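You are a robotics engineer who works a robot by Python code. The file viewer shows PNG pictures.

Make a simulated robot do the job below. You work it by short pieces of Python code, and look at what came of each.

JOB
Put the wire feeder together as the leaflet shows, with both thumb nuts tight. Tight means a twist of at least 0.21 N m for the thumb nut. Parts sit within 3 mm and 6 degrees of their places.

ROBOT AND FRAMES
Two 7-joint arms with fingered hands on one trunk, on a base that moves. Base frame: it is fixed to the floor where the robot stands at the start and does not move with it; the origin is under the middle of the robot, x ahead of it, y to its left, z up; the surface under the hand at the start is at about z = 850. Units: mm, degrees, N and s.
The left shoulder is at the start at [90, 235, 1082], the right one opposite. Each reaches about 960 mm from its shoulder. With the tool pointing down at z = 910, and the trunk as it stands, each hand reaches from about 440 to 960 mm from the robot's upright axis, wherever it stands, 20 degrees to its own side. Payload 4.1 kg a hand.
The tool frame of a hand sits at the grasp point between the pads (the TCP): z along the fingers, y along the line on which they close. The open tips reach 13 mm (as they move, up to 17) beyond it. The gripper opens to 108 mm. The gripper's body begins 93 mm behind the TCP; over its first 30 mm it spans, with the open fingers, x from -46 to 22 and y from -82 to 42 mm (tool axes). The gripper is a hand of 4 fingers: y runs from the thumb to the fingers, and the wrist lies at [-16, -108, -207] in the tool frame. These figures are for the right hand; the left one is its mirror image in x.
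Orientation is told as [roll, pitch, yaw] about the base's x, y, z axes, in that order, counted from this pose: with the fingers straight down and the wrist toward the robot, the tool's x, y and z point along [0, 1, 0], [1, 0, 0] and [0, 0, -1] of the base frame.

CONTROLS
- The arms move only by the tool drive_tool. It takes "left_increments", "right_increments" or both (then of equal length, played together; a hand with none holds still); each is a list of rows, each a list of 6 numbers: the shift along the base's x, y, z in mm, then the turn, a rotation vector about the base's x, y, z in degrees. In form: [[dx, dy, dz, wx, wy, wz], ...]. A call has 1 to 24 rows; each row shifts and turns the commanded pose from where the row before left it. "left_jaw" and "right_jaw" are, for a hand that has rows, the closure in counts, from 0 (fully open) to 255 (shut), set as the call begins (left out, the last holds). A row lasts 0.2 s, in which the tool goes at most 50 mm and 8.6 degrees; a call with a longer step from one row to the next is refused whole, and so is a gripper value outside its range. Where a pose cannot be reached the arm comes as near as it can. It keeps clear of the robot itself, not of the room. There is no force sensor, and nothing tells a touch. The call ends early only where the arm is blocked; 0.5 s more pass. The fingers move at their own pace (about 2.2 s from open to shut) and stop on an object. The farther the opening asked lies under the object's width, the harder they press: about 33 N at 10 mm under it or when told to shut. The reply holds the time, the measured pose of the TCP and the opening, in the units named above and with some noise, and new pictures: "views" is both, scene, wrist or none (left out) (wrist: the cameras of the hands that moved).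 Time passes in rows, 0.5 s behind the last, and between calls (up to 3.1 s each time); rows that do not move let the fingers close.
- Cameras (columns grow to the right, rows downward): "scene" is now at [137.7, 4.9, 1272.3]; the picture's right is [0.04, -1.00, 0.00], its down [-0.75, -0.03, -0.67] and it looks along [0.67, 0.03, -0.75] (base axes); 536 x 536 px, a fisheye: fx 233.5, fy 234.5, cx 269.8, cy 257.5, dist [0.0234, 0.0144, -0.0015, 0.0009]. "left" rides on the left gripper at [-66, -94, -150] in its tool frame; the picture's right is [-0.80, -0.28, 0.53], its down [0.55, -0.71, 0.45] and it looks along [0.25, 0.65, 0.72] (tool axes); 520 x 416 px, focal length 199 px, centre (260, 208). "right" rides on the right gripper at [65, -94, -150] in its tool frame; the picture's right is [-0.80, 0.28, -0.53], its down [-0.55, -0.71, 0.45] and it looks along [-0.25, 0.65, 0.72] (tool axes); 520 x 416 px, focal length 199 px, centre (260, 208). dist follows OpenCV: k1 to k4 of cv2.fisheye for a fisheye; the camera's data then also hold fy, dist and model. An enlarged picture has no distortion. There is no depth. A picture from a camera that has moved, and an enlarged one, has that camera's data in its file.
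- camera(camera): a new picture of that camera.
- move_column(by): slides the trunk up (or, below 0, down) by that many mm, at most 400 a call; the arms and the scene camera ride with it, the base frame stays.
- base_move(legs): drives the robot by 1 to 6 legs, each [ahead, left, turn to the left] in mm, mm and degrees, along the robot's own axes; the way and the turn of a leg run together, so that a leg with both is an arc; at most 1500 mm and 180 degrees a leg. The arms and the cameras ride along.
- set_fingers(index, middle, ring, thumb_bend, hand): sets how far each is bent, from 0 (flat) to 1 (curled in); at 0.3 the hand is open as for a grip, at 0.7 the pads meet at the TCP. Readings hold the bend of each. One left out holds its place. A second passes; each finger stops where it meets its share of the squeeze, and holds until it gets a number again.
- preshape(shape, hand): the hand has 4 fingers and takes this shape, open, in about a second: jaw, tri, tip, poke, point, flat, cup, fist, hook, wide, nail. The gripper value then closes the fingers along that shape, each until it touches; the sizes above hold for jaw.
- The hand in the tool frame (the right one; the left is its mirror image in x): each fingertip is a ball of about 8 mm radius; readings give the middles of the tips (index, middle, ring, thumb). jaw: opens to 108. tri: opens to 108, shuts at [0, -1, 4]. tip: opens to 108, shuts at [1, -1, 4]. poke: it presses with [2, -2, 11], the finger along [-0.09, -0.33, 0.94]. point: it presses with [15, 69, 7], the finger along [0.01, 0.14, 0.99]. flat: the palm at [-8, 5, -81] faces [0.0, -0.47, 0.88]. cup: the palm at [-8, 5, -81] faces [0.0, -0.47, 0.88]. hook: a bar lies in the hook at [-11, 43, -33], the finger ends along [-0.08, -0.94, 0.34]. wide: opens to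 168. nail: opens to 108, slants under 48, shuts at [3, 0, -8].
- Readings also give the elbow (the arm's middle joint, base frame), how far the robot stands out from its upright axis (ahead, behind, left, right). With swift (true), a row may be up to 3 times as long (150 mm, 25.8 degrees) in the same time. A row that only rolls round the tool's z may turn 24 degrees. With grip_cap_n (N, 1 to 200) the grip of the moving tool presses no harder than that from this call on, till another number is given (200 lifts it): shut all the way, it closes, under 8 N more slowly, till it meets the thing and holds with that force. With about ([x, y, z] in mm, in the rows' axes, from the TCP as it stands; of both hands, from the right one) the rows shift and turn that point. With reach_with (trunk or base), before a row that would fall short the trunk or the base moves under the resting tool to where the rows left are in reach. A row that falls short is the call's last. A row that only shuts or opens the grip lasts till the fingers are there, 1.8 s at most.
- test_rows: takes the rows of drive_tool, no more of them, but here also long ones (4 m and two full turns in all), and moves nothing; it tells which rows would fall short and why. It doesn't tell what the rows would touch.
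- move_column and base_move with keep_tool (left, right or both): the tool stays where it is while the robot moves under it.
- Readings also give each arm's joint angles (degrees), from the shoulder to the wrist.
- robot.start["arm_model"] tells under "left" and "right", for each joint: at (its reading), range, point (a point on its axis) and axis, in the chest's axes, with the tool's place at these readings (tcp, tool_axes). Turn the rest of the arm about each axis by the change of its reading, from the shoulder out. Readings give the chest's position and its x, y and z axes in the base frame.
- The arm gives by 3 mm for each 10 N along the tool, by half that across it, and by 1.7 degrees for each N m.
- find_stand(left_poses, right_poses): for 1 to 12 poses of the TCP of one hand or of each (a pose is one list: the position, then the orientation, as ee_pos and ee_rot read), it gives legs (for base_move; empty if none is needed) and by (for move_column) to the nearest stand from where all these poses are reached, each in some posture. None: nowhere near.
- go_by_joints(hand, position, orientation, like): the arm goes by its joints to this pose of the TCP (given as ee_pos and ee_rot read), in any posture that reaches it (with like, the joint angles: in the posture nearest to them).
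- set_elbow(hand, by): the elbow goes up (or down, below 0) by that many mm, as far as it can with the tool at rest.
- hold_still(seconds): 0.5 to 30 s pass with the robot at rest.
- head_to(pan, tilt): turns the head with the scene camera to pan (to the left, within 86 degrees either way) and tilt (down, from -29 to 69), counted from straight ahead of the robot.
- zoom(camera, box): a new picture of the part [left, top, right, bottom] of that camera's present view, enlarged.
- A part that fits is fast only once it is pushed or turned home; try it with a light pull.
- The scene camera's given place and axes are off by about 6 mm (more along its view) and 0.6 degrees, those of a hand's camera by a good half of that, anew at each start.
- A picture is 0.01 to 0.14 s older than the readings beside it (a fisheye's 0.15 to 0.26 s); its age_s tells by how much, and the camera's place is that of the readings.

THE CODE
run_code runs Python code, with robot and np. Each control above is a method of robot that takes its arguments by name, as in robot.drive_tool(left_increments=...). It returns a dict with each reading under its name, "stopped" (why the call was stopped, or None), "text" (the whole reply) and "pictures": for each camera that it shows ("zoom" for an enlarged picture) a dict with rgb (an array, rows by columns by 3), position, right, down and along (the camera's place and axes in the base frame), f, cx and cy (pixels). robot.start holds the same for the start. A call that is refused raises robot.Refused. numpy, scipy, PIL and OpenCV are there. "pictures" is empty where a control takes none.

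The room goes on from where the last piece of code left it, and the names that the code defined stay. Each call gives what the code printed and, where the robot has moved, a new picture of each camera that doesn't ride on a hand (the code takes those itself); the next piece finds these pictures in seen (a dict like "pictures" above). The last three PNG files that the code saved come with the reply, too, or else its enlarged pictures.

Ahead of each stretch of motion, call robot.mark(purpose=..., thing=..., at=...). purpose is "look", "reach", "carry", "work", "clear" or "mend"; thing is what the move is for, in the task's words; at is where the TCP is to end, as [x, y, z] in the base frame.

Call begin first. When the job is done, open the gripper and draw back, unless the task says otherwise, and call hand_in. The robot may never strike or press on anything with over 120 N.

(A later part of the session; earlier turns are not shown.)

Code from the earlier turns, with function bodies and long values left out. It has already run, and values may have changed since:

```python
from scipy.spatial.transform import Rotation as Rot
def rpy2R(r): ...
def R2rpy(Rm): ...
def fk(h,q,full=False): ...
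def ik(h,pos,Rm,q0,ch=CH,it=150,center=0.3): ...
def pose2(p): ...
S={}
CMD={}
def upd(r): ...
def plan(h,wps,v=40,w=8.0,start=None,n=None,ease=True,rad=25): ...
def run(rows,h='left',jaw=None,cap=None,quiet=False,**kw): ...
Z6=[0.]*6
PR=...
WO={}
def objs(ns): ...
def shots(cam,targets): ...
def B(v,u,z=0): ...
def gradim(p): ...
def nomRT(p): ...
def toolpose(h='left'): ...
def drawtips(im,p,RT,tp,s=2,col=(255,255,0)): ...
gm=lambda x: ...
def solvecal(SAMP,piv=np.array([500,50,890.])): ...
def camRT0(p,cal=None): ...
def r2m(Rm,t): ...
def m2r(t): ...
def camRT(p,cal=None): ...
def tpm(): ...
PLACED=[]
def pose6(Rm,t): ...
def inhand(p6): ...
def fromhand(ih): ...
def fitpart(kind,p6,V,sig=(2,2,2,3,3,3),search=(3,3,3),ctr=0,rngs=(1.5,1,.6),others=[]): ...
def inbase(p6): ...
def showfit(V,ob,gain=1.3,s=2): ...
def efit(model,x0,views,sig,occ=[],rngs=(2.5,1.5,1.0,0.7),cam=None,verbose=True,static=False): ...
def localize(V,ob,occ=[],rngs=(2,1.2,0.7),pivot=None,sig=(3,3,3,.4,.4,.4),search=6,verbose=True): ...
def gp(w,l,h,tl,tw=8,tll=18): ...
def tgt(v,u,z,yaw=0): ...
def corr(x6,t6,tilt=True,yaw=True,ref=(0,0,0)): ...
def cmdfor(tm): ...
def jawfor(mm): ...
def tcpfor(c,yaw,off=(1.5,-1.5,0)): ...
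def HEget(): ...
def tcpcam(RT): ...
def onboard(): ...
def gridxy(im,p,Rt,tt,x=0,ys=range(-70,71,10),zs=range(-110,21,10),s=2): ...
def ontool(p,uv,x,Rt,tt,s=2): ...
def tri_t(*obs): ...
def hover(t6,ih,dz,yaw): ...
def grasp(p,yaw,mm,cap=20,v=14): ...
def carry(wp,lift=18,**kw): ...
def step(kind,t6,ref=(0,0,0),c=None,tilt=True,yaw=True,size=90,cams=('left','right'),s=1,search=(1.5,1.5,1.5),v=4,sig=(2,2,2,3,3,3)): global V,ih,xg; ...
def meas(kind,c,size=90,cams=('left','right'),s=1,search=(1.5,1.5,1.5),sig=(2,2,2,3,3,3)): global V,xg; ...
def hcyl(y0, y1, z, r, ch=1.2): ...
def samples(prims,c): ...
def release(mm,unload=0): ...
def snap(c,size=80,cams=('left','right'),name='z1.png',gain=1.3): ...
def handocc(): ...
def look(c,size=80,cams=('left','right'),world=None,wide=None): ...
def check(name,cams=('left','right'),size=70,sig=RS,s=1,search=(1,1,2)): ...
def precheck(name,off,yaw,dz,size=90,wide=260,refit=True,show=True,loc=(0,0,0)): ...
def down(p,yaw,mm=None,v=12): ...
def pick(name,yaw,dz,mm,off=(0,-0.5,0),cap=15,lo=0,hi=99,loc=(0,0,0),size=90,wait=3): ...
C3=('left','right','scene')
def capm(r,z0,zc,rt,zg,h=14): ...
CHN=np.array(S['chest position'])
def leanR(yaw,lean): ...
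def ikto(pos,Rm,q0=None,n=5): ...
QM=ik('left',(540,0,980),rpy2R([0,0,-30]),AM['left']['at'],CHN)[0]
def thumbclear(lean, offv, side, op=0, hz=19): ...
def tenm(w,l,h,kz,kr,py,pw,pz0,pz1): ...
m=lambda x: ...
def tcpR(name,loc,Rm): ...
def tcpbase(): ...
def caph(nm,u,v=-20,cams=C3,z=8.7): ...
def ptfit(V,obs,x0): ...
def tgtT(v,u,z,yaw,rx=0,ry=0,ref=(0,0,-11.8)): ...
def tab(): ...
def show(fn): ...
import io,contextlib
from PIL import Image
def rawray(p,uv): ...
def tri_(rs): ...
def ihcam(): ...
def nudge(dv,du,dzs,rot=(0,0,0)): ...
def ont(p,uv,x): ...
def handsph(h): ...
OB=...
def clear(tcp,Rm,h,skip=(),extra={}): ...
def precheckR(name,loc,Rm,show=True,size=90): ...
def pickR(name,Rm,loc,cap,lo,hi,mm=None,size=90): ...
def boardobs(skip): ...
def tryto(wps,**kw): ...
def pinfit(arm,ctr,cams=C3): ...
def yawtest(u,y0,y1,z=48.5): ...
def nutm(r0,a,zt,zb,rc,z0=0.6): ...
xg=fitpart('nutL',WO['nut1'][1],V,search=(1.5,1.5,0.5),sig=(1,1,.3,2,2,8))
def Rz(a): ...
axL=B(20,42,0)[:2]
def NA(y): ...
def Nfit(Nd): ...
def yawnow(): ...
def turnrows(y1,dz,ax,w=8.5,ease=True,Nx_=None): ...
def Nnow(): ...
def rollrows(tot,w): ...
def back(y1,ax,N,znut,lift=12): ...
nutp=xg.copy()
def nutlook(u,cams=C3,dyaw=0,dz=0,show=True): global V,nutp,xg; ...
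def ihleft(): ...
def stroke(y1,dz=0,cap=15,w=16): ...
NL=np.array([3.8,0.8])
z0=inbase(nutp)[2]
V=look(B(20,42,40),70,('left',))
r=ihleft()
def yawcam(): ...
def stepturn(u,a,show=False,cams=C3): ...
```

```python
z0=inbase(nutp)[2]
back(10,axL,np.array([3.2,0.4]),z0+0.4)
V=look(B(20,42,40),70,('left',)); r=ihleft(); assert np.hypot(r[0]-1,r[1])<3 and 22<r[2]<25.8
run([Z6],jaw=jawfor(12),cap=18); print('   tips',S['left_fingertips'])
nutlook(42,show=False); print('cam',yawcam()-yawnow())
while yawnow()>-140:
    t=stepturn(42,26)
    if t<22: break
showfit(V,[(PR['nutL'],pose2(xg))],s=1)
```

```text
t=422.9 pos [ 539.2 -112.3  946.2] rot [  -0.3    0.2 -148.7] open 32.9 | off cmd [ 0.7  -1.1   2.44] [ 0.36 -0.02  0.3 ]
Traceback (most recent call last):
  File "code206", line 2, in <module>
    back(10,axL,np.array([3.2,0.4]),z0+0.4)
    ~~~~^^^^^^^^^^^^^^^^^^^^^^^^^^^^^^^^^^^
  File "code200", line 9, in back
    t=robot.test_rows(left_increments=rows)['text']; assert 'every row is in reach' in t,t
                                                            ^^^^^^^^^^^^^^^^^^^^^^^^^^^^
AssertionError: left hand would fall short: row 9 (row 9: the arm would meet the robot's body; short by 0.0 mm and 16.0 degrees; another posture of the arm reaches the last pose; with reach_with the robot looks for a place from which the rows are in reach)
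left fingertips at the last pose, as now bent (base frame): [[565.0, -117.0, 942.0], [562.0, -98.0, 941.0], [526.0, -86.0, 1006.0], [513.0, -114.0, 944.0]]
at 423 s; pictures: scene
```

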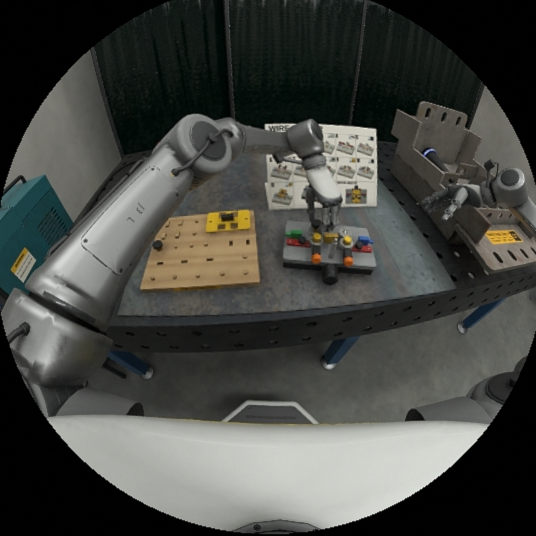

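```python
def back(y1s,ax,N,znut,lift=12,op=True):
    if op: run([Z6],jaw=jawfor(35),cap=200)
    assert S['left_opening']>30
    c=CMD['left'][0]; y0=yawnow(); rv=Rot.from_matrix(rpy2R([0,0,y0])@CMD['left'][1].T).as_rotvec(degrees=True)
    p=np.r_[ax-N,B(0,0,znut+20.3+3.5)[2]+0.2]; d=p-c
    for y1 in np.atleast_1d(y1s):
      for w in (22.6,18):
        rows=[[float(d[0]),float(d[1]),float(d[2]+lift),*map(float,rv)]]+rollrows(y1-y0,w)+[[0,0,-lift*.6,0,0,0],[0,0,-lift*.4,0,0,0]]
        t=robot.test_rows(left_increments=rows)['text']
        if 'every row is in reach' in t: print('back to',y1,w); return run(rows)
        print(y1,w,t[:110])
    raise RuntimeError('no way back')
back([-10,-20,30,45],axL,np.array([3.0,0.4]),z0+0.4,op=False)
V=look(B(20,42,40),70,('left',)); r=ihleft(); assert np.hypot(r[0]-1,r[1])<3 and 22<r[2]<25.8
run([Z6],jaw=jawfor(12),cap=18); print('   tips',S['left_fingertips'])
nutlook(42,show=False); print('cam',yawcam()-yawnow())
while yawnow()>-130:
    t=stepturn(42,26)
    if t<22: break
showfit(V,[(PR['nutL'],pose2(xg))],s=1)
```

```text
back to -10 22.6
t=426.9 pos [ 539.7 -110.9  947.1] rot [ -0.2   0.1 -11.4] open 35.1 | off cmd [0.4  0.3  2.95] [-0.18  0.14 -1.4 ]
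   left cam corr [-0.65  0.13 -0.09 -0.29 -0.06  0.03] sd [0.12 0.06 0.13]
   nut in hand (left cam only) [ 1.56  0.31 24.33]    fit: ['100pts med 0.04']
t=428.1 pos [ 538.3 -111.3  947.2] rot [ -0.2   0.1 -11.4] open 21.4 | off cmd [-1.   -0.1   3.05] [-0.18  0.14 -1.4 ]
   tips [[-10.6, 17.4, 4.1], [10.4, 19.0, 3.4], [26.9, -7.3, -66.5], [1.0, -21.9, 2.3]]
   left cam corr [-0.2  -0.97  0.26  0.07  0.11  0.15] sd [0.12 0.08 0.13]
   right cam corr [-0.1  -0.22 -0.37 -0.13  0.05 -0.07] sd [0.07 0.27 0.25]
   scene cam corr [-0.27 -0.18 -0.24 -0.08  0.23 -0.03] sd [0.21 0.07 0.2 ]
nut [19.82 41.18 24.71 -0.17  0.22] turned 0.5 expected 0 [('80', '0.05'), ('103', '0.06'), ('7', '0.17')]
   ihcam (array([ 1.05,  0.4 , 22.81]), array([ 2.26, -1.4 , -1.06])) tips [[-10.6, 17.4, 4.1], [10.4, 19.0, 3.4], [26.9, -7.3, -66.5], [1.0, -21.9, 2.3]]
cam -1.0094613807763402
hand -36 read -1.3 cam -1.07 | nut turned 24.8 of 26 z 24.11 | tips [[-10.6, 17.4], [10.5, 17.4], [1.0, -21.9]] 21.2
hand -62 read -1.4 cam -1.26 | nut turned 26.9 of 26 z 23.93 | tips [[-10.6, 17.4], [10.5, 17.4], [1.0, -21.9]] 21.4
hand -88 read -1.6 cam -1.41 | nut turned 26.5 of 26 z 23.90 | tips [[-10.0, 19.3], [10.7, 17.7], [1.3, -20.1]] 21.4
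hand -114 read -1.6 cam -1.28 | nut turned 26.6 of 26 z 23.90 | tips [[-10.1, 18.0], [10.7, 17.7], [1.0, -21.2]] 21.9
hand -140 read -1.6 cam -1.41 | nut turned 25.7 of 26 z 23.90 | tips [[-10.1, 18.0], [10.6, 17.7], [1.0, -21.2]] 21.5
at 433 s; pictures: scene, z1.png, z2.png, z3.png
```

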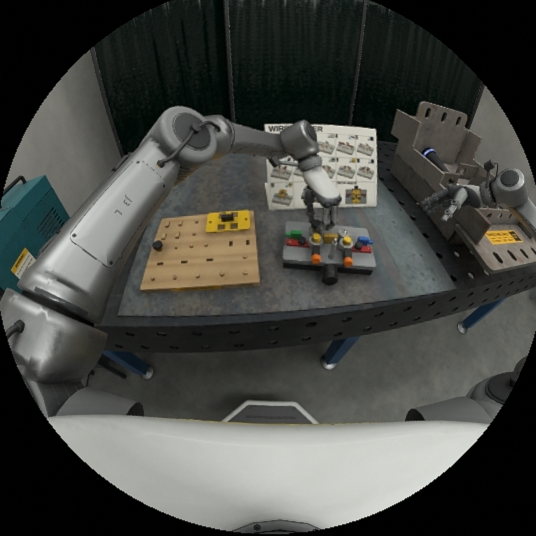

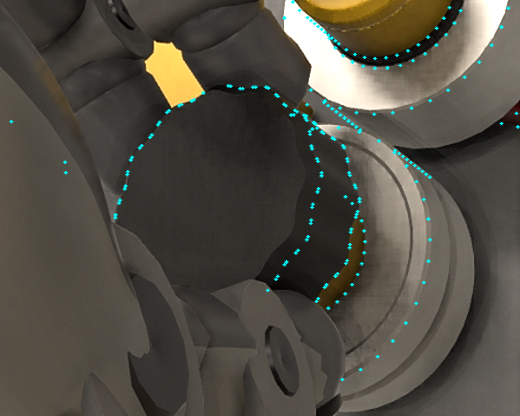

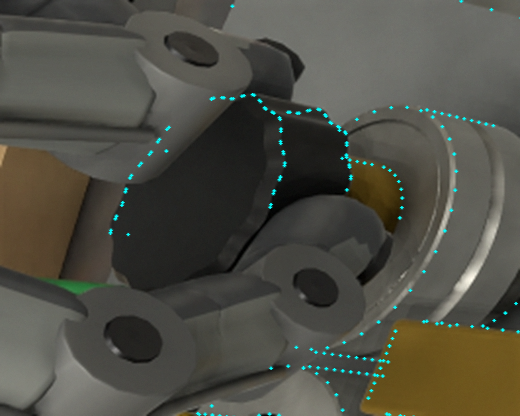

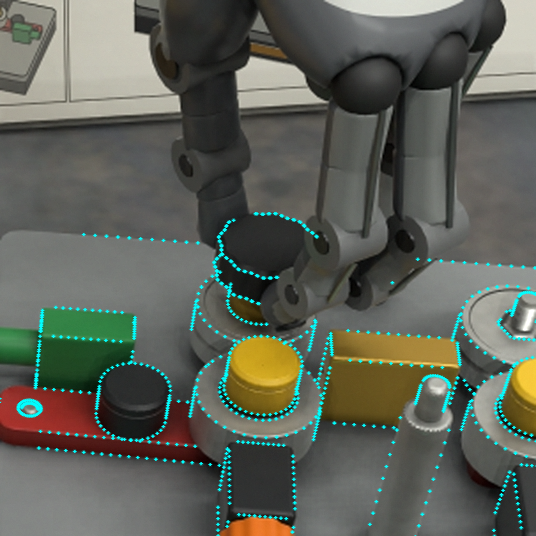

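```python
CMD['left']=(CMD['left'][0],Rz(-1.8)@CMD['left'][1])
z0=inbase(nutp)[2]
back([-15,-25,-35],axL,np.array([2.8,0.6]),z0+0.7)
nutlook(42,show=False); r=ihleft(); assert np.hypot(r[0]-1,r[1])<3 and 22<r[2]<25.8
snap(B(20,42,26),size=40,cams=('right','left'),name='gap.png',gain=1.6)
run([Z6],jaw=jawfor(12),cap=18); print('   tips',S['left_fingertips'])
nutlook(42,show=False); print('cam',yawcam()-yawnow())
while yawnow()>-130:
    t=stepturn(42,26)
    if t<23: break
showfit(V,[(PR['nutL'],pose2(xg))],s=1); Image.open('gap.png').save('z3.png')
```

```text
t=434.1 pos [ 538.6 -112.3  944.3] rot [  -0.3    0.  -141.3] open 35.2 | off cmd [-0.7  -1.1   0.15] [0.23 0.19 0.5 ]
back to -15 22.6
t=437.0 pos [ 537.9 -112.1  946.7] rot [ -0.3   0.1 -14.6] open 35.0 | off cmd [-1.6  -0.7   2.53] [-0.26  0.17  0.4 ]
   left cam corr [-0.77 -0.   -1.23 -0.2  -0.25  0.02] sd [0.09 0.06 0.15]
   right cam corr [ 0.01  0.08 -0.58 -0.07  0.03 -0.04] sd [0.08 0.29 0.28]
   scene cam corr [ 0.35  0.26 -0.68 -0.09  0.27 -0.02] sd [0.2  0.07 0.2 ]
nut [19.74 42.1  23.4   0.1  -0.01] turned -0.8 expected 0 [('96', '0.09'), ('108', '0.09'), ('16', '0.20')]
   ihcam (array([ 1.81,  0.33, 24.94]), array([ 1.77, -0.78, -0.25])) tips [[-9.3, 24.8, 3.6], [10.4, 24.5, 3.6], [27.0, -8.5, -60.5], [1.9, -25.9, 3.0]]
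   nut in hand (left cam only) [ 1.79  0.37 25.14]    fit: ['107pts med 0.04']
t=438.3 pos [ 537.4 -111.   945.7] rot [ -0.3   0.1 -14.7] open 22.8 | off cmd [-2.1   0.4   1.53] [-0.26  0.17  0.3 ]
   tips [[-8.4, 17.9, 4.0], [10.4, 17.9, 4.4], [26.5, -7.0, -66.8], [1.1, -21.0, 4.0]]
   left cam corr [-1.04  0.12 -0.19 -0.32 -0.13  0.08] sd [0.09 0.06 0.13]
   right cam corr [-0.17 -0.14 -0.36 -0.11  0.04 -0.04] sd [0.07 0.27 0.24]
   scene cam corr [ 0.03 -0.09 -0.42 -0.05  0.24 -0.01] sd [0.2  0.07 0.19]
nut [19.86 42.05 23.64 -0.01 -0.33] turned -2.7 expected 0 [('54', '0.17'), ('78', '0.08'), ('24', '0.15')]
   ihcam (array([ 2.07,  1.1 , 23.76]), array([ 1.08, -0.87, -1.19])) tips [[-8.4, 17.9, 4.0], [10.4, 17.9, 4.4], [26.5, -7.0, -66.8], [1.1, -21.0, 4.0]]
cam 0.5366461642803166
hand -41 read 0.4 cam 0.58 | nut turned 20.2 of 26 z 23.69 | tips [[-8.4, 17.9], [10.2, 18.1], [1.1, -21.0]] 23.3
at 439 s; pictures: scene, z1.png, z2.png, z3.png
```

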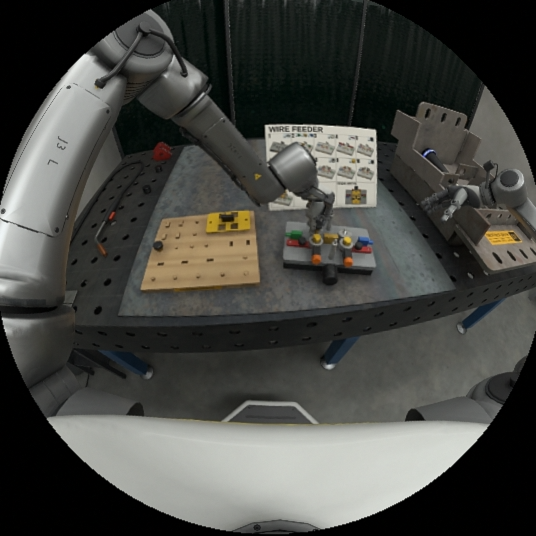

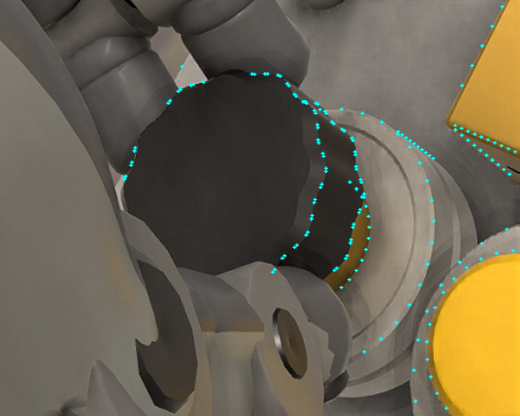

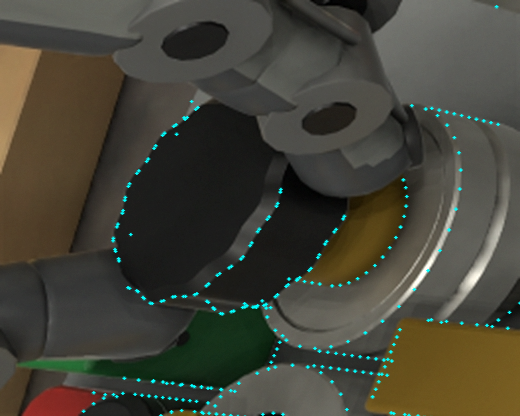

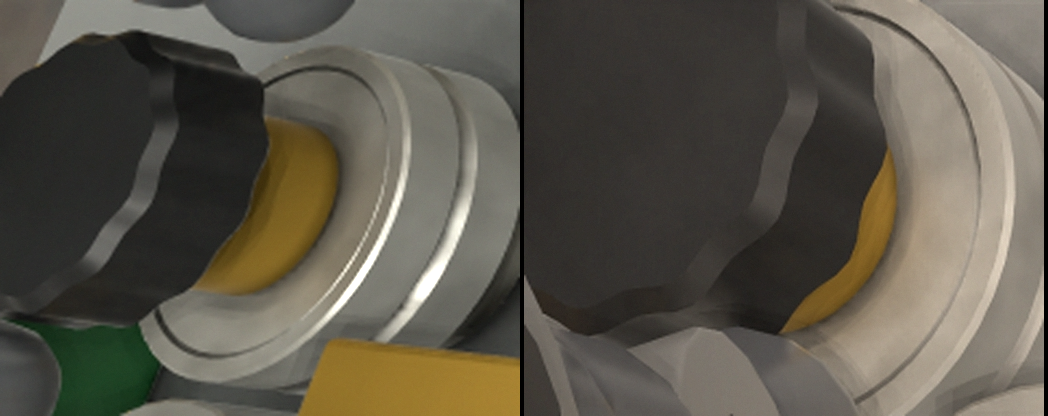

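```python
def stepturn(u,a,show=False,cams=C3,exp=None):
    y0=nutp[5]
    run([[0,0,0,0,0,-a*.5],[0,0,0,0,0,-a*.5]],quiet=True)
    with contextlib.redirect_stdout(io.StringIO()) as f_: nutlook(u,dyaw=-(a-10 if exp is None else exp),dz=-0.03,show=show,cams=cams)
    t=y0-nutp[5]; print(f"hand {yawnow():.0f} read {S['left_ee_rot'][2]-yawnow():.1f} cam {yawcam()-yawnow():.2f} | nut turned {t:.1f} of {a} z {inbase(nutp)[2]:.2f} | tips",[q[:2] for q in S['left_fingertips'][:2]+S['left_fingertips'][3:]],S['left_opening']); return t
for i in range(3):
    t=stepturn(42,15,exp=8)
    if t<10: break
showfit(V,[(PR['nutL'],pose2(xg))],s=1)
```

```text
hand -56 read 0.5 cam 0.74 | nut turned 14.5 of 15 z 23.75 | tips [[-8.4, 17.9], [10.2, 18.1], [1.1, -21.0]] 22.9
hand -71 read 1.0 cam 1.01 | nut turned 14.2 of 15 z 23.64 | tips [[-8.4, 17.9], [10.0, 17.8], [1.1, -21.0]] 22.7
hand -86 read 1.0 cam 1.06 | nut turned 12.3 of 15 z 23.58 | tips [[-10.6, 19.1], [10.0, 17.8], [0.4, -20.0]] 23.3
at 443 s; pictures: scene, z1.png, z2.png, z3.png
```

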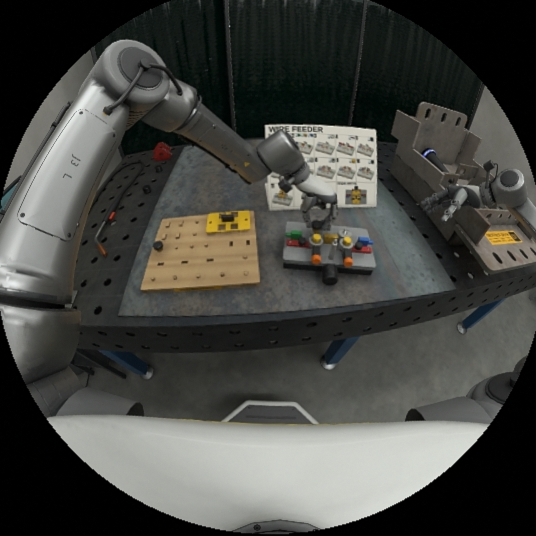

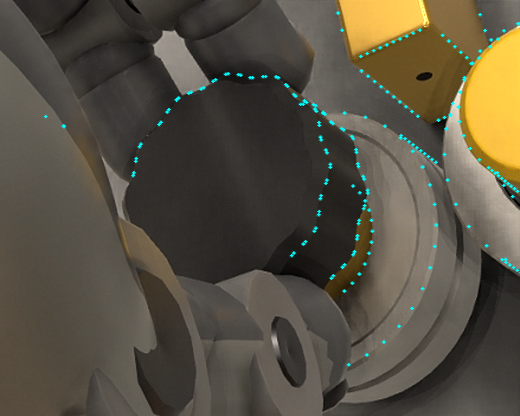

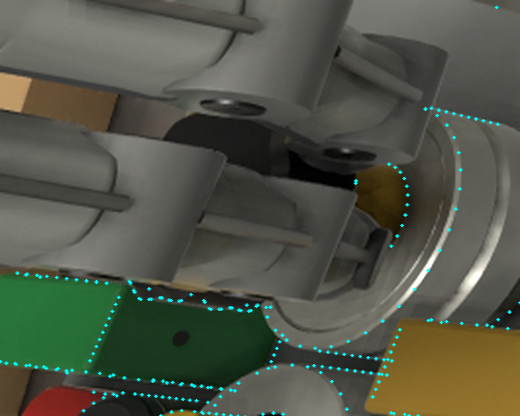

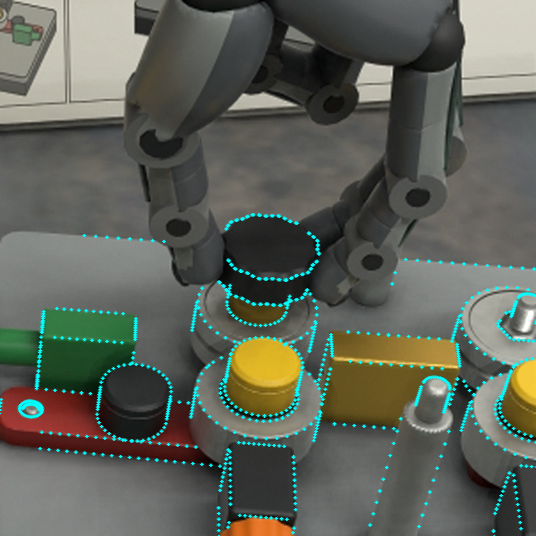

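```python
for i in range(2):
    t=stepturn(42,12,exp=5)
    if t<6: break
showfit(V,[(PR['nutL'],pose2(xg))],s=1)
```

```text
hand -98 read 0.8 cam 1.06 | nut turned 4.5 of 12 z 23.59 | tips [[-10.6, 19.1], [10.6, 17.4], [0.4, -20.0]] 22.6
at 444 s; pictures: scene, z1.png, z2.png, z3.png
```

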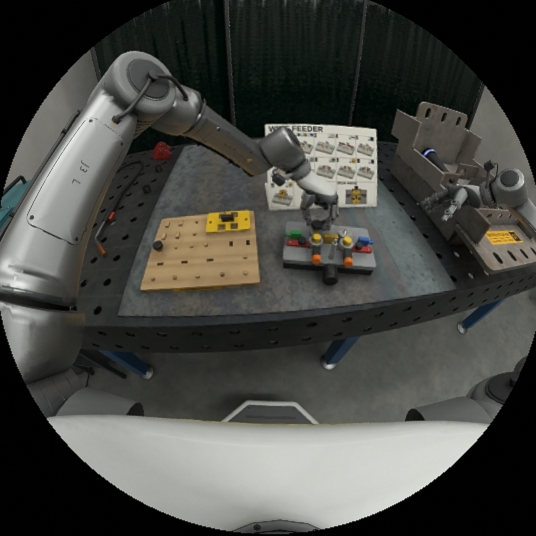

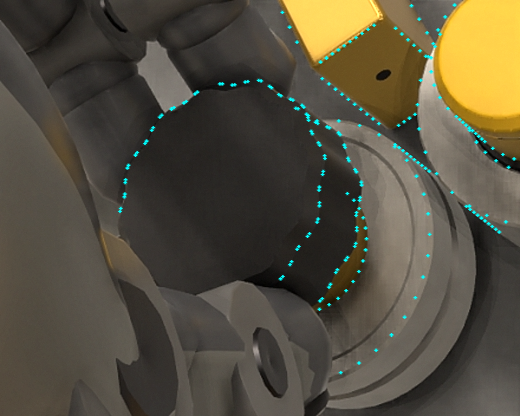

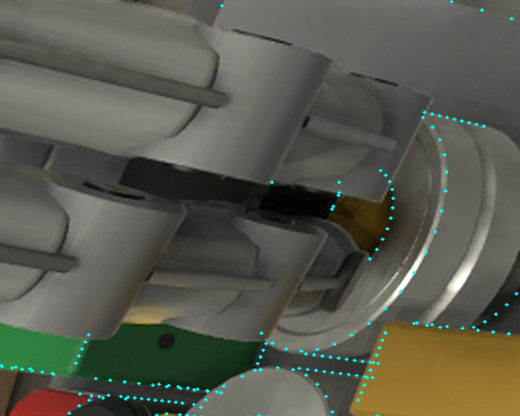

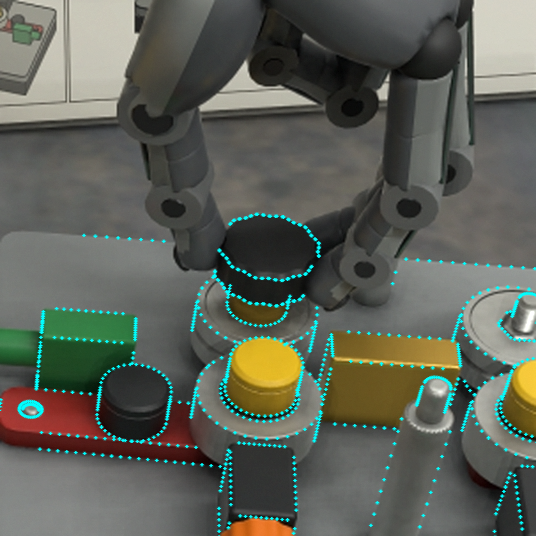

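```python
run([Z6],jaw=jawfor(6),cap=28); print(S['left_fingertips'])
with contextlib.redirect_stdout(io.StringIO()): nutlook(42,show=False)
print('cam',yawcam()-yawnow(),'nut yaw',nutp[5])
for i in range(2):
    t=stepturn(42,12,exp=6)
    if t<6: break
showfit(V,[(PR['nutL'],pose2(xg))],s=1); print(ihcam(),S['left_fingertips'])
```

```text
t=444.2 pos [ 541.6 -111.7  945.7] rot [  0.    0.2 -97.3] open 20.9 | off cmd [ 2.1  -0.3   1.53] [ 0.2  -0.03  0.7 ]
[[-10.6, 19.1, 4.5], [10.5, 15.6, 3.0], [28.5, -5.0, -70.4], [1.0, -19.2, 3.4]]
cam 0.9473237933194127 nut yaw -1401.479432545602
hand -110 read 1.3 cam 1.51 | nut turned 4.5 of 12 z 23.49 | tips [[-7.6, 19.5], [11.5, 14.8], [1.0, -19.2]] 21.0
(array([-0.55,  1.69, 24.29]), array([ 4.14,  2.05, -0.82])) [[-7.6, 19.5, 4.2], [11.5, 14.8, 3.8], [28.5, -5.0, -70.4], [1.0, -19.2, 3.4]]
at 445 s; pictures: scene, z1.png, z2.png, z3.png
```

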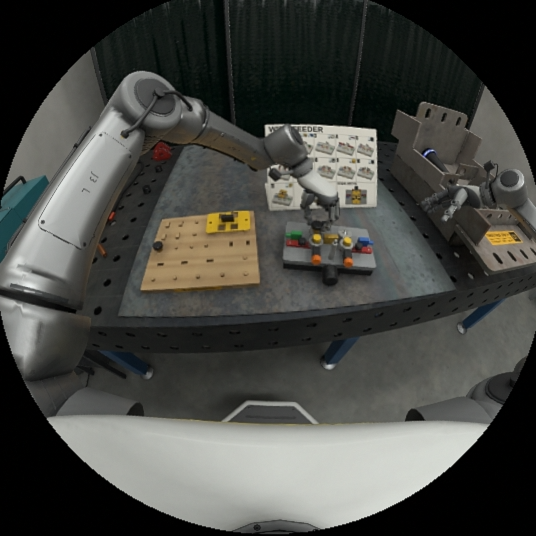

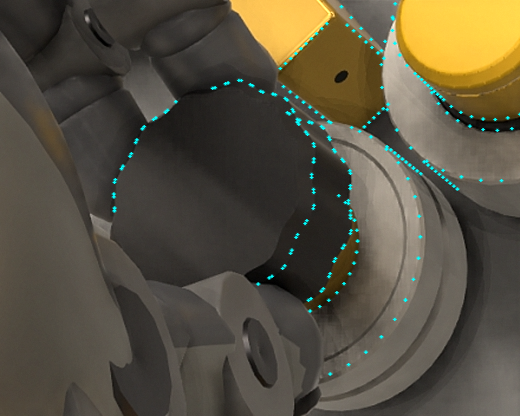

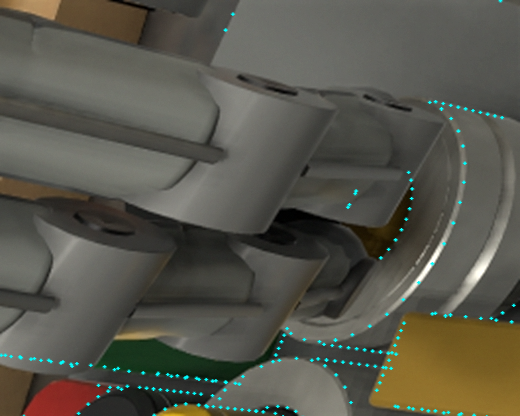

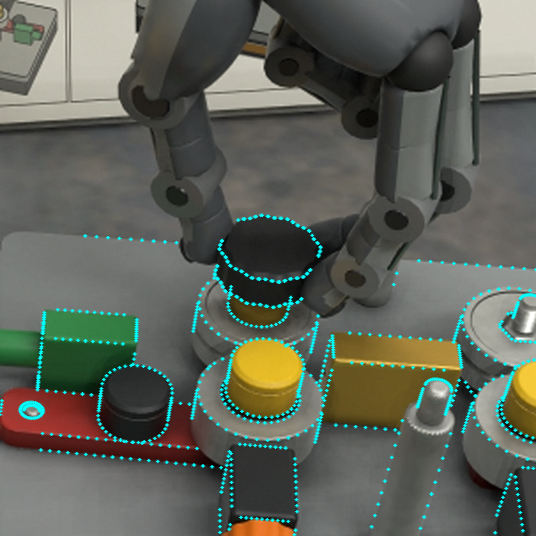

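```python
def camyaw3(u):
    o=[]
    for i in range(3):
        with contextlib.redirect_stdout(io.StringIO()): VV=look(B(20,u,40),70,('left',))
        o.append(R2rpy(tcpcam(VV[0]['RT'])[0])[2])
    return np.mean(o),np.std(o)
y_load=camyaw3(42); r_load=S['left_ee_rot'][2]
robot.mark(purpose='clear',thing='thumb nut (left shaft)',at=[540,-110,1000])
run([Z6],jaw=jawfor(42),cap=200)
y_free=camyaw3(42); print(y_load,y_free,r_load,S['left_ee_rot'][2],'twist N m',(y_load[0]-y_free[0])/1.7)
nutlook(42)
```

```text
t=446.5 pos [ 538.6 -112.6  947. ] rot [  -0.3    0.2 -109.4] open 42.6 | off cmd [-0.9  -1.2   2.83] [0.29 0.22 0.6 ]
(np.float64(-108.47853054802312), np.float64(0.01112342557929887)) (np.float64(-109.24803843106616), np.float64(0.005892658392928483)) -108.7 -109.4 twist N m 0.452651695907675
   left cam corr [-2.05  0.21 -0.07  0.11  0.36  0.  ] sd [0.07 0.09 0.25]
   right cam corr [-1.39  1.17 -0.57 -0.13  0.09  0.04] sd [0.08 0.26 0.25]
   scene cam corr [-0.16 -0.22 -0.38 -0.06  0.24  0.03] sd [0.2  0.08 0.2 ]
nut [20.04 42.24 23.59  0.23 -0.17] turned 1.0 expected 0 [('132', '0.03'), ('23', '0.06'), ('102', '0.05')]
   ihcam (array([ 1.12,  0.74, 24.34]), array([ 2.33,  1.66, -0.65])) tips [[-9.9, 28.8, 4.6], [9.1, 29.5, 3.6], [27.2, -8.4, -61.3], [2.5, -30.2, 3.4]]
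at 447 s; pictures: scene, z1.png, z2.png, z3.png
```

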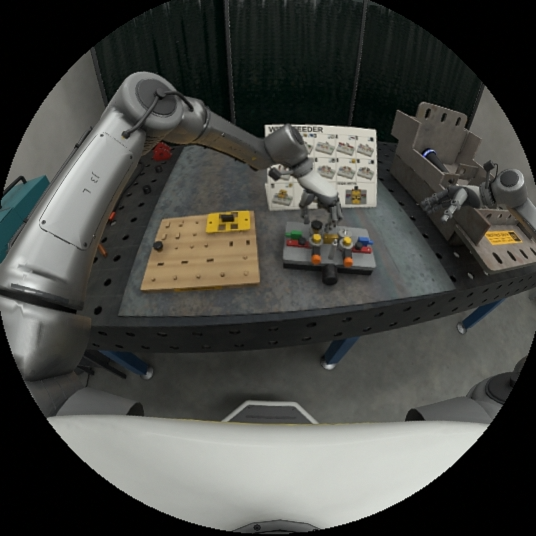

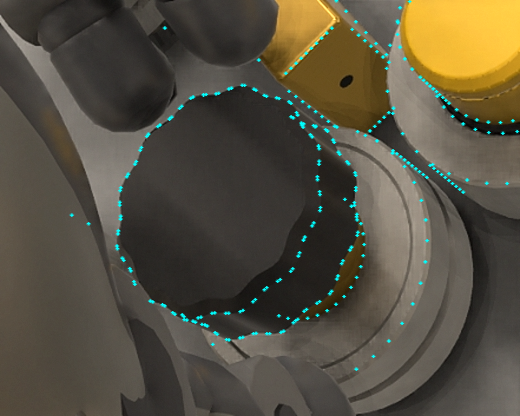

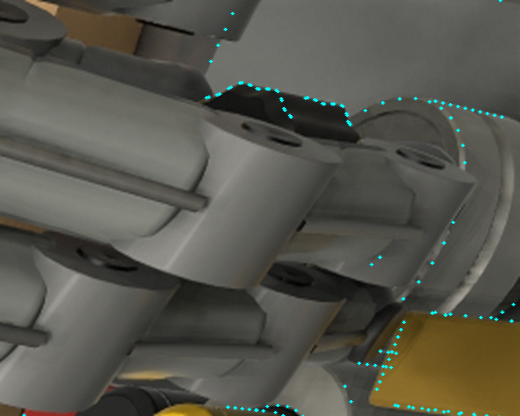

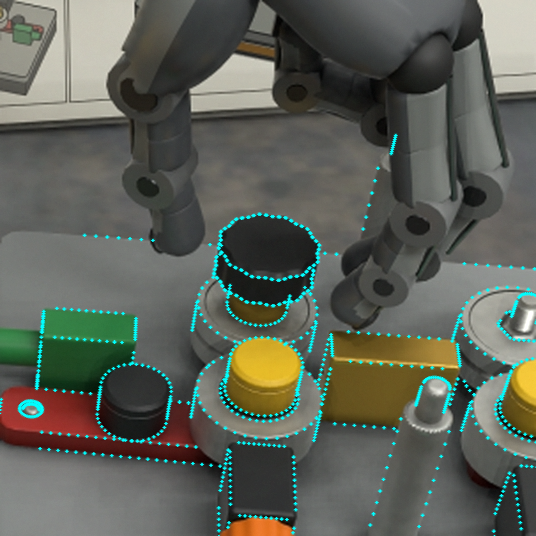

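```python
WO['nutLeft']=('nutL',nutp.copy()); PLACED.append('nutLeft'); OB['nL']=('c',20,42,16,50)
TP=np.array([1.2,0.3,3.5])
Rm=leanR(-40,0); eT=R2rpy(Rm); pT=cmdfor(tcpR('nut0',(0,0,20.5),Rm))
c=CMD['left'][0]; e0=R2rpy(CMD['left'][1])
wps=[(c+[0,8,50],e0),([520,150,990],[0,0,-70]),(pT+[0,-15,60],eT),(pT+[0,0,27],eT)]
rows=[[0,0,7,0,0,0],[0,0,13,0,0,0]]+plan('left',wps,start=(c+[0,0,20],CMD['left'][1]),v=42,w=8.3,rad=25)+[Z6]
t=robot.test_rows(left_increments=rows)['text']; print(t[:200]); assert 'every row' in t
robot.mark(purpose='reach',thing='thumb nut',at=[float(x) for x in pT])
run(rows)
c=WO['nut0'][1][:3]; p6=WO['nut0'][1].copy()
VV=shots('left',[(c+[0,0,13],60),(c,300),(WO['guard'][1][:3],200)])
x=localize(VV,objs(onboard()),occ=handocc(),pivot=c,search=4,sig=(2,2,1.5,.25,.25,.25),rngs=(1.5,1,.6),verbose=False); print(x)
best=None
for y0 in (0,10,20):
    with contextlib.redirect_stdout(io.StringIO()) as f_:
        y=efit(lambda y:[(PR['nutL'],pose2(np.r_[p6[0]+y[0],p6[1]+y[1],p6[2],0,0,y[2]]))],[0,0,y0],[VV[0]],[1,1,6],occ=handocc(),rngs=(1.2,.8,.5))
    m=re.findall(r'(\d+)pts med ([\d.]+)',f_.getvalue()) if 're' in globals() else __import__('re').findall(r'(\d+)pts med ([\d.]+)',f_.getvalue()); sc=int(m[0][0])/(0.1+float(m[0][1])); print(y,m)
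    if best is None or sc>best[0]: best=(sc,y)
y=best[1]; WO['nut0']=('nutL',np.r_[p6[0]+y[0],p6[1]+y[1],p6[2],0,0,y[2]])
print(precheckR('nut0',(0,0,20.5),Rm,size=80))
```

```text
every row is in reach
left fingertips at the last pose, as now bent (base frame): [[515.0, 332.0, 917.0], [526.0, 346.0, 918.0], [510.0, 383.0, 983.0], [477.0, 378.0, 919.0]]
t=450.4 pos [499.5 358.5 922.6] rot [ -0.2   0.  -39.6] open 42.9 | off cmd [0.98 1.22 3.14] [-0.15  0.13  0.4 ]
[-1.11  1.28  0.23 -0.1   0.27  0.02]
[ 0.21 -0.23 -7.15] [('130', '0.04')]
[ 0.01 -0.19 18.8 ] [('80', '0.09')]
[ 0.21 -0.22 22.61] [('133', '0.04')]
   corr [-0.69  1.25 -0.27 -0.09  0.01 -0.01] tcp by camera [500.91 358.01 919.7 ] [ -0.16  -0.03 -39.43] by reading [501.81 358.5  920.24]
   fit: ['138pts med 0.04']
   part shift [-0.01 -0.02 -0.01]
[ -0.86  -2.34 -28.2 ]
at 450 s; pictures: scene, z1.png
```

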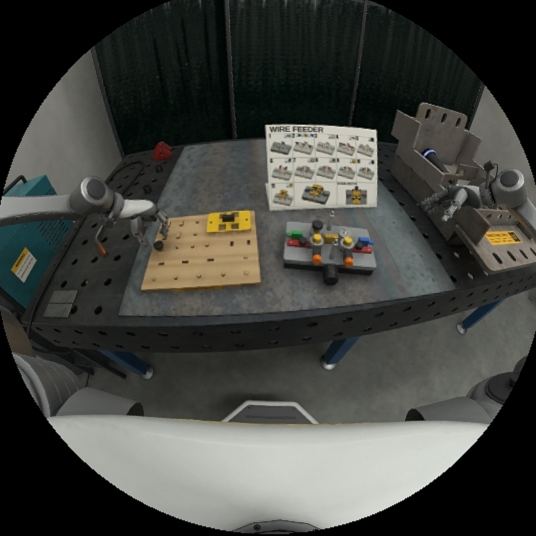

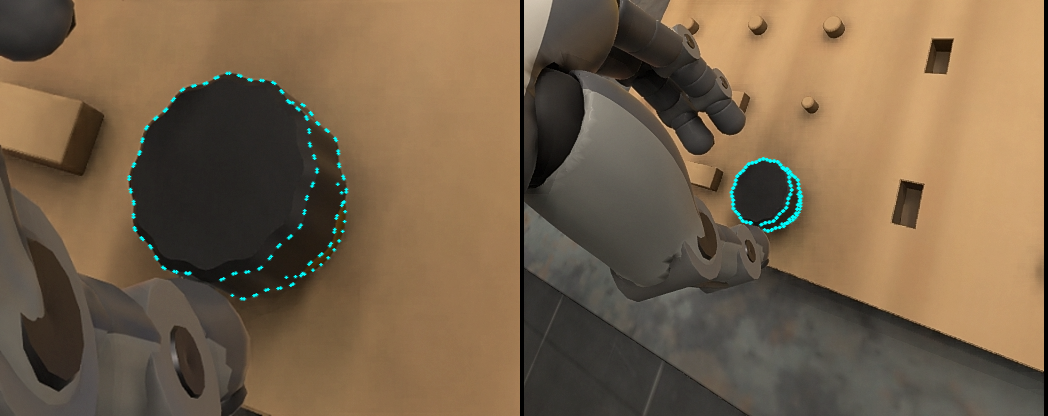

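```python
ih=pickR('nut0',Rm,(0,0,20.5),15,17,30,size=80)
VV=shots('left',[(c+[0,0,13],70)]); VV[0]['RT']=camRT(VV[0]) if 'RT' not in VV[0] else VV[0]['RT']
nutp=WO['nut0'][1].copy(); V=VV; ihc=ihleft()
Rt,tt=tpm(); ih=(ih[0],ihc+[-1,-0.7,-0.5]); WO.pop('nut0')
axR=B(20,-42,0)[:2]
RN=leanR(55,0); eN=R2rpy(RN); ph=np.r_[axR-[3.6,0.5],B(0,0,45+23.5)[2]]
wps=[([512,270,980],[0,0,-34]),([528,40,1008],[0,0,0]),(ph+[0,50,45],[0,0,42]),(ph+[0,2,38],eN),(ph,eN)]
tryto([(CMD['left'][0]+[0,0,20],eT)]+wps+[(ph-[0,0,18],eN),(ph-[0,0,18],[0,0,-130])],v=70,w=17,rad=25)
```

```text
corr [-0.69  1.25 -0.26 -0.09  0.02 -0.01] tcp by camera [500.91 358.01 919.7 ] [ -0.17  -0.02 -39.43] by reading [501.81 358.5  920.24]
   fit: ['142pts med 0.04']
   part shift [-0.01 -0.02  0.01]
descent [ -0.86  -2.34 -28.2 ]
t=451.5 pos [498.  355.5 894.1] rot [ -0.2   0.  -39.6] open 42.9 | off cmd [0.17 0.09 2.24] [-0.15  0.13  0.4 ]
   corr [ 0.52  0.36 -0.94 -0.06  0.01 -0.  ] tcp by camera [499.67 356.24 892.46] [ -0.23   0.09 -39.43] by reading [500.33 355.53 891.74]
   fit: ['141pts med 0.04']
   part shift [0.01 0.01 0.03]
rest [ 0.4  -0.54 -0.45]
t=453.4 pos [497.7 354.4 894.7] rot [ -0.2   0.  -39.6] open 23.9 | off cmd [-0.41 -0.63  3.15] [-0.15  0.13  0.4 ]
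[[-10.1, 17.9, 4.1], [9.5, 17.6, 4.1], [27.4, -6.7, -65.5], [0.6, -20.8, 3.3]]
   nut in hand (left cam only) [ 1.59  1.88 25.34]    fit: ['69pts med 0.10']
21 left hand would fall short: row 4, 5, 6, 7, 8, 9, 10, 11, 12, 13, 14, 15, 16 (row 4: joint 6, 7 at its end (1 is at the shoulder); short by 71.0 mm and 10.0 degrees; another posture of the arm reaches the last pose; with reach_with the robot looks for a place from which the rows are in reach) | left fingertips at the last pose, as now bent (base frame): [[513.0, -202.0, 945.0], [528.0, -215.0, 945.0], [557.0, -207.0, 1
at 453 s; pictures: scene, z3.png
```

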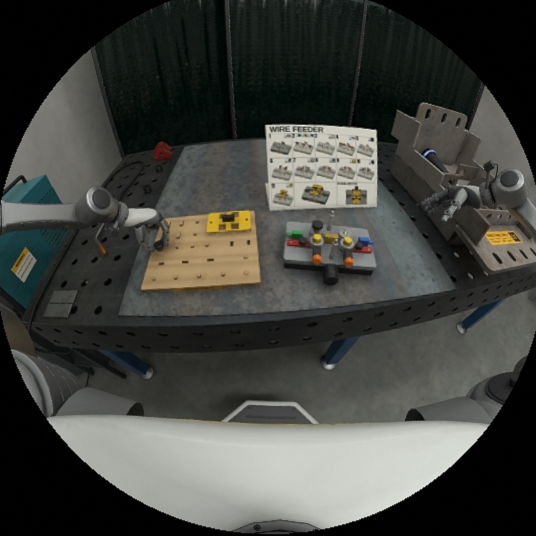

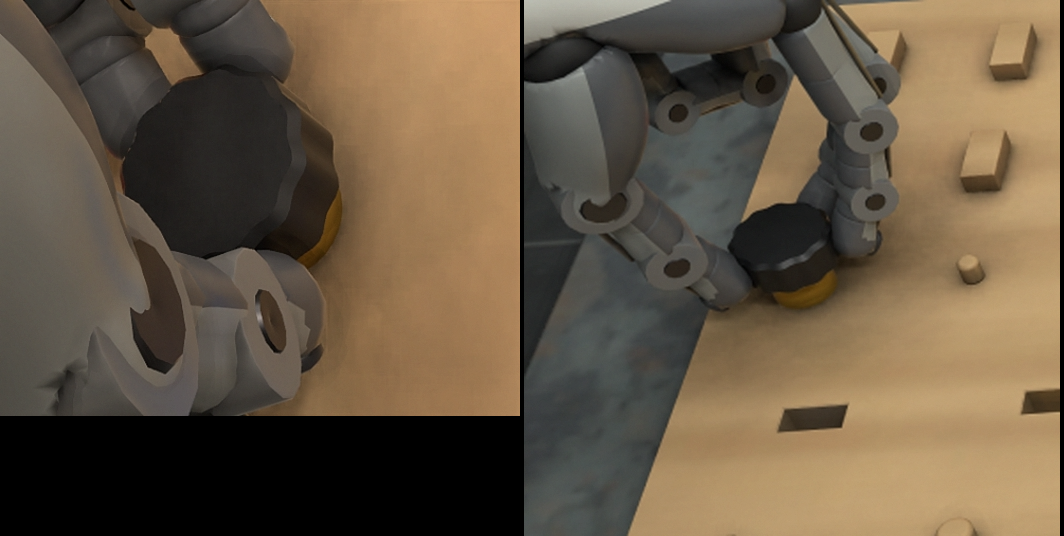

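```python
print(S['left_joint angles'],S['left_elbow'])
print([(j['range']) for j in robot.start['arm_model']['left']['joints']] if 'joints' in robot.start['arm_model']['left'] else robot.start['arm_model']['left'].keys())
def trial(ya,yb,yc,yend=55,v=42,w=8.3,show=True):
    e_=[0,0,yend]
    wps=[([512,270,980],[0,0,ya]),([528,40,1008],[0,0,yb]),(ph+[0,50,45],[0,0,yc]),(ph+[0,2,38],e_),(ph,e_)]
    c=CMD['left'][0]; rows=[[0,0,18,0,0,0]]+plan('left',wps,start=(c+[0,0,18],CMD['left'][1]),v=v,w=w,rad=25)
    if len(rows)>24: rows=[[0,0,18,0,0,0]]+plan('left',wps,start=(c+[0,0,18],CMD['left'][1]),n=23,rad=25)
    t=robot.test_rows(left_increments=rows)['text']; print(ya,yb,yc,yend,len(rows),t.split('\n')[0][:170]); return wps
for a in [(-34,0,42),(-40,-40,-40),(-45,-60,-60),(-50,-80,-80),(-40,-30,10),(-55,-100,-100),(-45,-60,-20)]: trial(*a)
trial(-45,-60,-60,yend=-60); trial(-45,-50,-30,yend=-10)
```

```text
[95.9, 86.7, -126.1, 101.6, -41.8, 18.9, 133.2] [163.7, 567.9, 1273.9]
dict_keys(['at', 'range', 'point', 'axis', 'slides', 'tcp', 'tool_axes'])
-34 0 42 55 18 left hand would fall short: row 6, 7, 8, 9, 10, 11, 12, 13, 14, 15, 16 (row 6: joint 6, 7 at its end (1 is at the shoulder); short by 25.0 mm and 4.0 degrees; another pos
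-40 -40 -40 55 24 left hand would fall short: row 14 (row 14: the arm would meet the robot's body; short by 3.0 mm and 2.0 degrees; another posture of the arm reaches the last pose; with r
-45 -60 -60 55 24 left hand would fall short: row 15, 16, 17, 18, 19, 20, 21, 22, 23, 24 (row 15: joint 3, 7 at its end (1 is at the shoulder); short by 2.0 mm and 4.0 degrees; another pos
-50 -80 -80 55 24 left hand would fall short: row 16, 17, 18, 19, 20, 21, 22, 23, 24 (row 16: the arm would meet the robot's body; short by 4.0 mm and 10.0 degrees; another posture of the 
-40 -30 10 55 21 left hand would fall short: row 8, 9, 10, 11, 12, 13, 14, 15, 16, 17, 18, 19, 20 (row 8: joint 3, 7 at its end (1 is at the shoulder); short by 44.0 mm and 2.0 degrees; a
-55 -100 -100 55 24 left hand would fall short: row 16, 17, 18, 19, 20, 21, 22, 23, 24 (row 16: the arm would meet the robot's body; short by 2.0 mm and 4.0 degrees; another posture of the a
-45 -60 -20 55 24 left hand would fall short: row 14, 15 (row 14: joint 3, 7 at its end (1 is at the shoulder); short by 31.0 mm and 10.0 degrees; another posture of the arm reaches the la
-45 -60 -60 -60 17 every row is in reach
-45 -50 -30 -10 18 left hand would fall short: row 15, 16, 17 (row 15: joint 3, 7 at its end (1 is at the shoulder); short by 21.0 mm and 6.0 degrees; another posture of the arm reaches the
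at 453 s; pictures: scene
```

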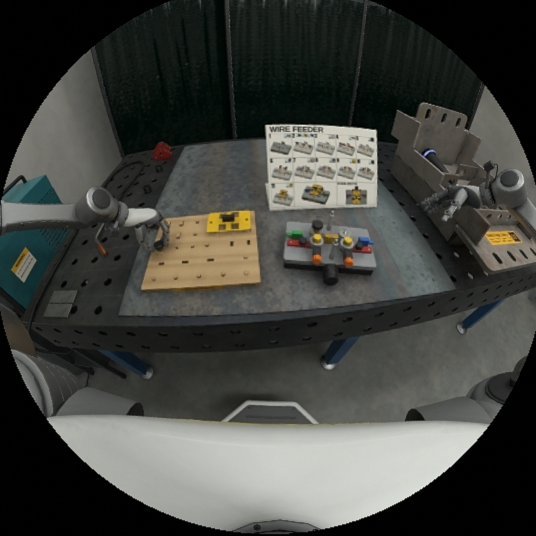

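```python
am=robot.start['arm_model']['left']; print(am['range']); print(QM,CHN); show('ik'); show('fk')
q0=np.array(S['left_joint angles']); p0,R0=fk('left',q0); print(p0+CHN,R2rpy(R0),S['left_ee_pos'])
def solve(pos,e,qs):
    q,err,mg,el=ik('left',np.array(pos,float),rpy2R(e),np.array(qs,float),CHN,it=80); return q,err,mg,el
pa=CMD['left'][0]+[0,0,110]
qa=solve(pa,[0,0,-40],q0); print('lifted',qa)
for pos,e in (([515,200,1010],[0,0,-40]),([525,60,1030],[0,0,-10]),([530,-100,1040],[0,0,30]),(ph+[0,0,75],[0,0,55])):
    qb=solve(pos,e,[118,30,-113,80,125,-45,60]); print(pos,e,qb)
    path=[fk('left',qa[0]*(1-f)+qb[0]*f) for f in np.linspace(0,1,9)]
    for p_,R_ in path: print('     ',np.round(p_+CHN),np.round(R2rpy(R_)))
```

```text
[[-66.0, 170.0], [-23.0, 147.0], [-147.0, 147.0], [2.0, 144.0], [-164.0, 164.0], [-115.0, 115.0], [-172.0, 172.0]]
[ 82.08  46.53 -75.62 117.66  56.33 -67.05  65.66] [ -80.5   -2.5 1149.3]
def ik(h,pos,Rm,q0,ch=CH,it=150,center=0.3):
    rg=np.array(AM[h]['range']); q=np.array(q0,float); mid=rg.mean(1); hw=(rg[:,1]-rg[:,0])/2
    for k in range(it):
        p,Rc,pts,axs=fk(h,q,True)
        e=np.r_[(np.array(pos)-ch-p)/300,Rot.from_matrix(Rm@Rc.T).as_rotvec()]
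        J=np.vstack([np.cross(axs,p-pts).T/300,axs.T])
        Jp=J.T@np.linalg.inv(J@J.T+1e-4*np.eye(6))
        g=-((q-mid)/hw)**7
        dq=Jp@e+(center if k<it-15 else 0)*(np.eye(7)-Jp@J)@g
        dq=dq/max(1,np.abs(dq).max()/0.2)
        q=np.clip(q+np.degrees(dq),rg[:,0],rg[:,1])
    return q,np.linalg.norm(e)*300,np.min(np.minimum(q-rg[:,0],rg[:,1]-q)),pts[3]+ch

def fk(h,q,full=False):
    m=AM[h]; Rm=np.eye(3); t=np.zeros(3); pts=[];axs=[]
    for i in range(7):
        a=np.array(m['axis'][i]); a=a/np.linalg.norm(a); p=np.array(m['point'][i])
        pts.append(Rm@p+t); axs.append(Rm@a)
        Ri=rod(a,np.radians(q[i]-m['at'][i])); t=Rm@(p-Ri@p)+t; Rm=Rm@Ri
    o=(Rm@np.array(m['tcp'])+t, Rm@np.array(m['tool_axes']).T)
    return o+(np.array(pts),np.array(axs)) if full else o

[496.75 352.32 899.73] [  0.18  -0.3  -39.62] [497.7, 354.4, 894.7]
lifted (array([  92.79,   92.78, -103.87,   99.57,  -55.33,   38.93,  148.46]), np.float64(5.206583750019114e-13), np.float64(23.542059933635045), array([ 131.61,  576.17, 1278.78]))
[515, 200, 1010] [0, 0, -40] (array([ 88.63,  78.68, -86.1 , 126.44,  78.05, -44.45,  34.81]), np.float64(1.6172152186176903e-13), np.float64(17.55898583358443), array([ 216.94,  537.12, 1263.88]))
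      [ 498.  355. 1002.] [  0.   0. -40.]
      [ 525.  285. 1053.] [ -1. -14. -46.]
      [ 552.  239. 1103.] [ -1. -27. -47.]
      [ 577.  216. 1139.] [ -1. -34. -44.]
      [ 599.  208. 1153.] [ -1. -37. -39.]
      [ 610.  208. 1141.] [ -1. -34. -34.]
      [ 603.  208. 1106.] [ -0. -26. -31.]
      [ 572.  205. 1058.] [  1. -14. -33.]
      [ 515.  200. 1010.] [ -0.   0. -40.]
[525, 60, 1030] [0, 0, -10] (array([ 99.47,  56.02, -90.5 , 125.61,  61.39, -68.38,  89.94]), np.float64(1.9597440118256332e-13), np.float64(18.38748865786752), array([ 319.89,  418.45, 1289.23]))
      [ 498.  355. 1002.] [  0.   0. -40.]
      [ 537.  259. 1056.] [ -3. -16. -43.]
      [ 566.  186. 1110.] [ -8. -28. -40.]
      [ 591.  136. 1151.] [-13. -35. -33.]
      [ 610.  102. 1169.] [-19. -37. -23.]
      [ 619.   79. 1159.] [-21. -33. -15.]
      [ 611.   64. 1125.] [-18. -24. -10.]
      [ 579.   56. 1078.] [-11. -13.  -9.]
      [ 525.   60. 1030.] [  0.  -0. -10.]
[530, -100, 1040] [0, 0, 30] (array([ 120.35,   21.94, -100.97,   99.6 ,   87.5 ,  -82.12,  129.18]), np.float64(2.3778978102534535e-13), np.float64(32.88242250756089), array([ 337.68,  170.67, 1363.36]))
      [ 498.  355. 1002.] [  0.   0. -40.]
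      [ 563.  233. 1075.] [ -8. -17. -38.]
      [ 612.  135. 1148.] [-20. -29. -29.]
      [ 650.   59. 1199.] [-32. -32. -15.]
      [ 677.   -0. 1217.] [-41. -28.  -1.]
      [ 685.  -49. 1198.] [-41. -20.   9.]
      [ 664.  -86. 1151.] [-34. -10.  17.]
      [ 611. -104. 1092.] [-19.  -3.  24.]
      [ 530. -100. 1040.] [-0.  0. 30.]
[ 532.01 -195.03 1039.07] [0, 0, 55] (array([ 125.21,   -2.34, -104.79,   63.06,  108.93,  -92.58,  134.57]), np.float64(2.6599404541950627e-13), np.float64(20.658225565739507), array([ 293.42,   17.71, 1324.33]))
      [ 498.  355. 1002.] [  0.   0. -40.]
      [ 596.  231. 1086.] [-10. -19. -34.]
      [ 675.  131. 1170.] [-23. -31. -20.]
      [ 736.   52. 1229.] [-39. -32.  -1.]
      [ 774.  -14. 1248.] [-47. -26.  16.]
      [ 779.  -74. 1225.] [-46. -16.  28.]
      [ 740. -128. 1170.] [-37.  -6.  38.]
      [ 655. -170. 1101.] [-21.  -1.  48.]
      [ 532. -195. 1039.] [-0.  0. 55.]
at 453 s; pictures: none, as the robot has not moved
```

```python
robot.mark(purpose='carry',thing='thumb nut (right shaft)',at=[float(x) for x in ph-[0,0,16]])
run([[0,0,6,0,0,0],[0,0,14,0,0,0],[1,-3,32,0,0,0],[2,-6,36,0,0,0],[1,-6,22,0,0,0]])
r=robot.go_by_joints(hand='left',position=[525,60,1030],orientation=[0,0,-10],like=[99.5,56,-90.5,125.6,61.4,-68.4,89.9]); upd(r)
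print(r['text'][:700])
CMD['left']=(np.array([525.,60,1030]),rpy2R([0,0,-10]))
wps=[(ph+[0,50,45],[0,0,42]),(ph+[0,2,38],eN),(ph,eN)]
tryto(wps+[(ph-[0,0,18],eN),(ph-[0,0,18],[0,0,-130])],v=55,w=13,rad=25)
```

```text
t=454.9 pos [ 502.4  340.  1002.8] rot [ -0.1   0.  -39.6] open 23.5 | off cmd [ 0.29 -0.03  1.25] [-0.08  0.06  0.4 ]
Traceback (most recent call last):
  File "code217", line 3, in <module>
    r=robot.go_by_joints(hand='left',position=[525,60,1030],orientation=[0,0,-10],like=[99.5,56,-90.5,125.6,61.4,-68.4,89.9]); upd(r)
Refused: it found no way there; nothing moved
at 455 s; pictures: scene
```

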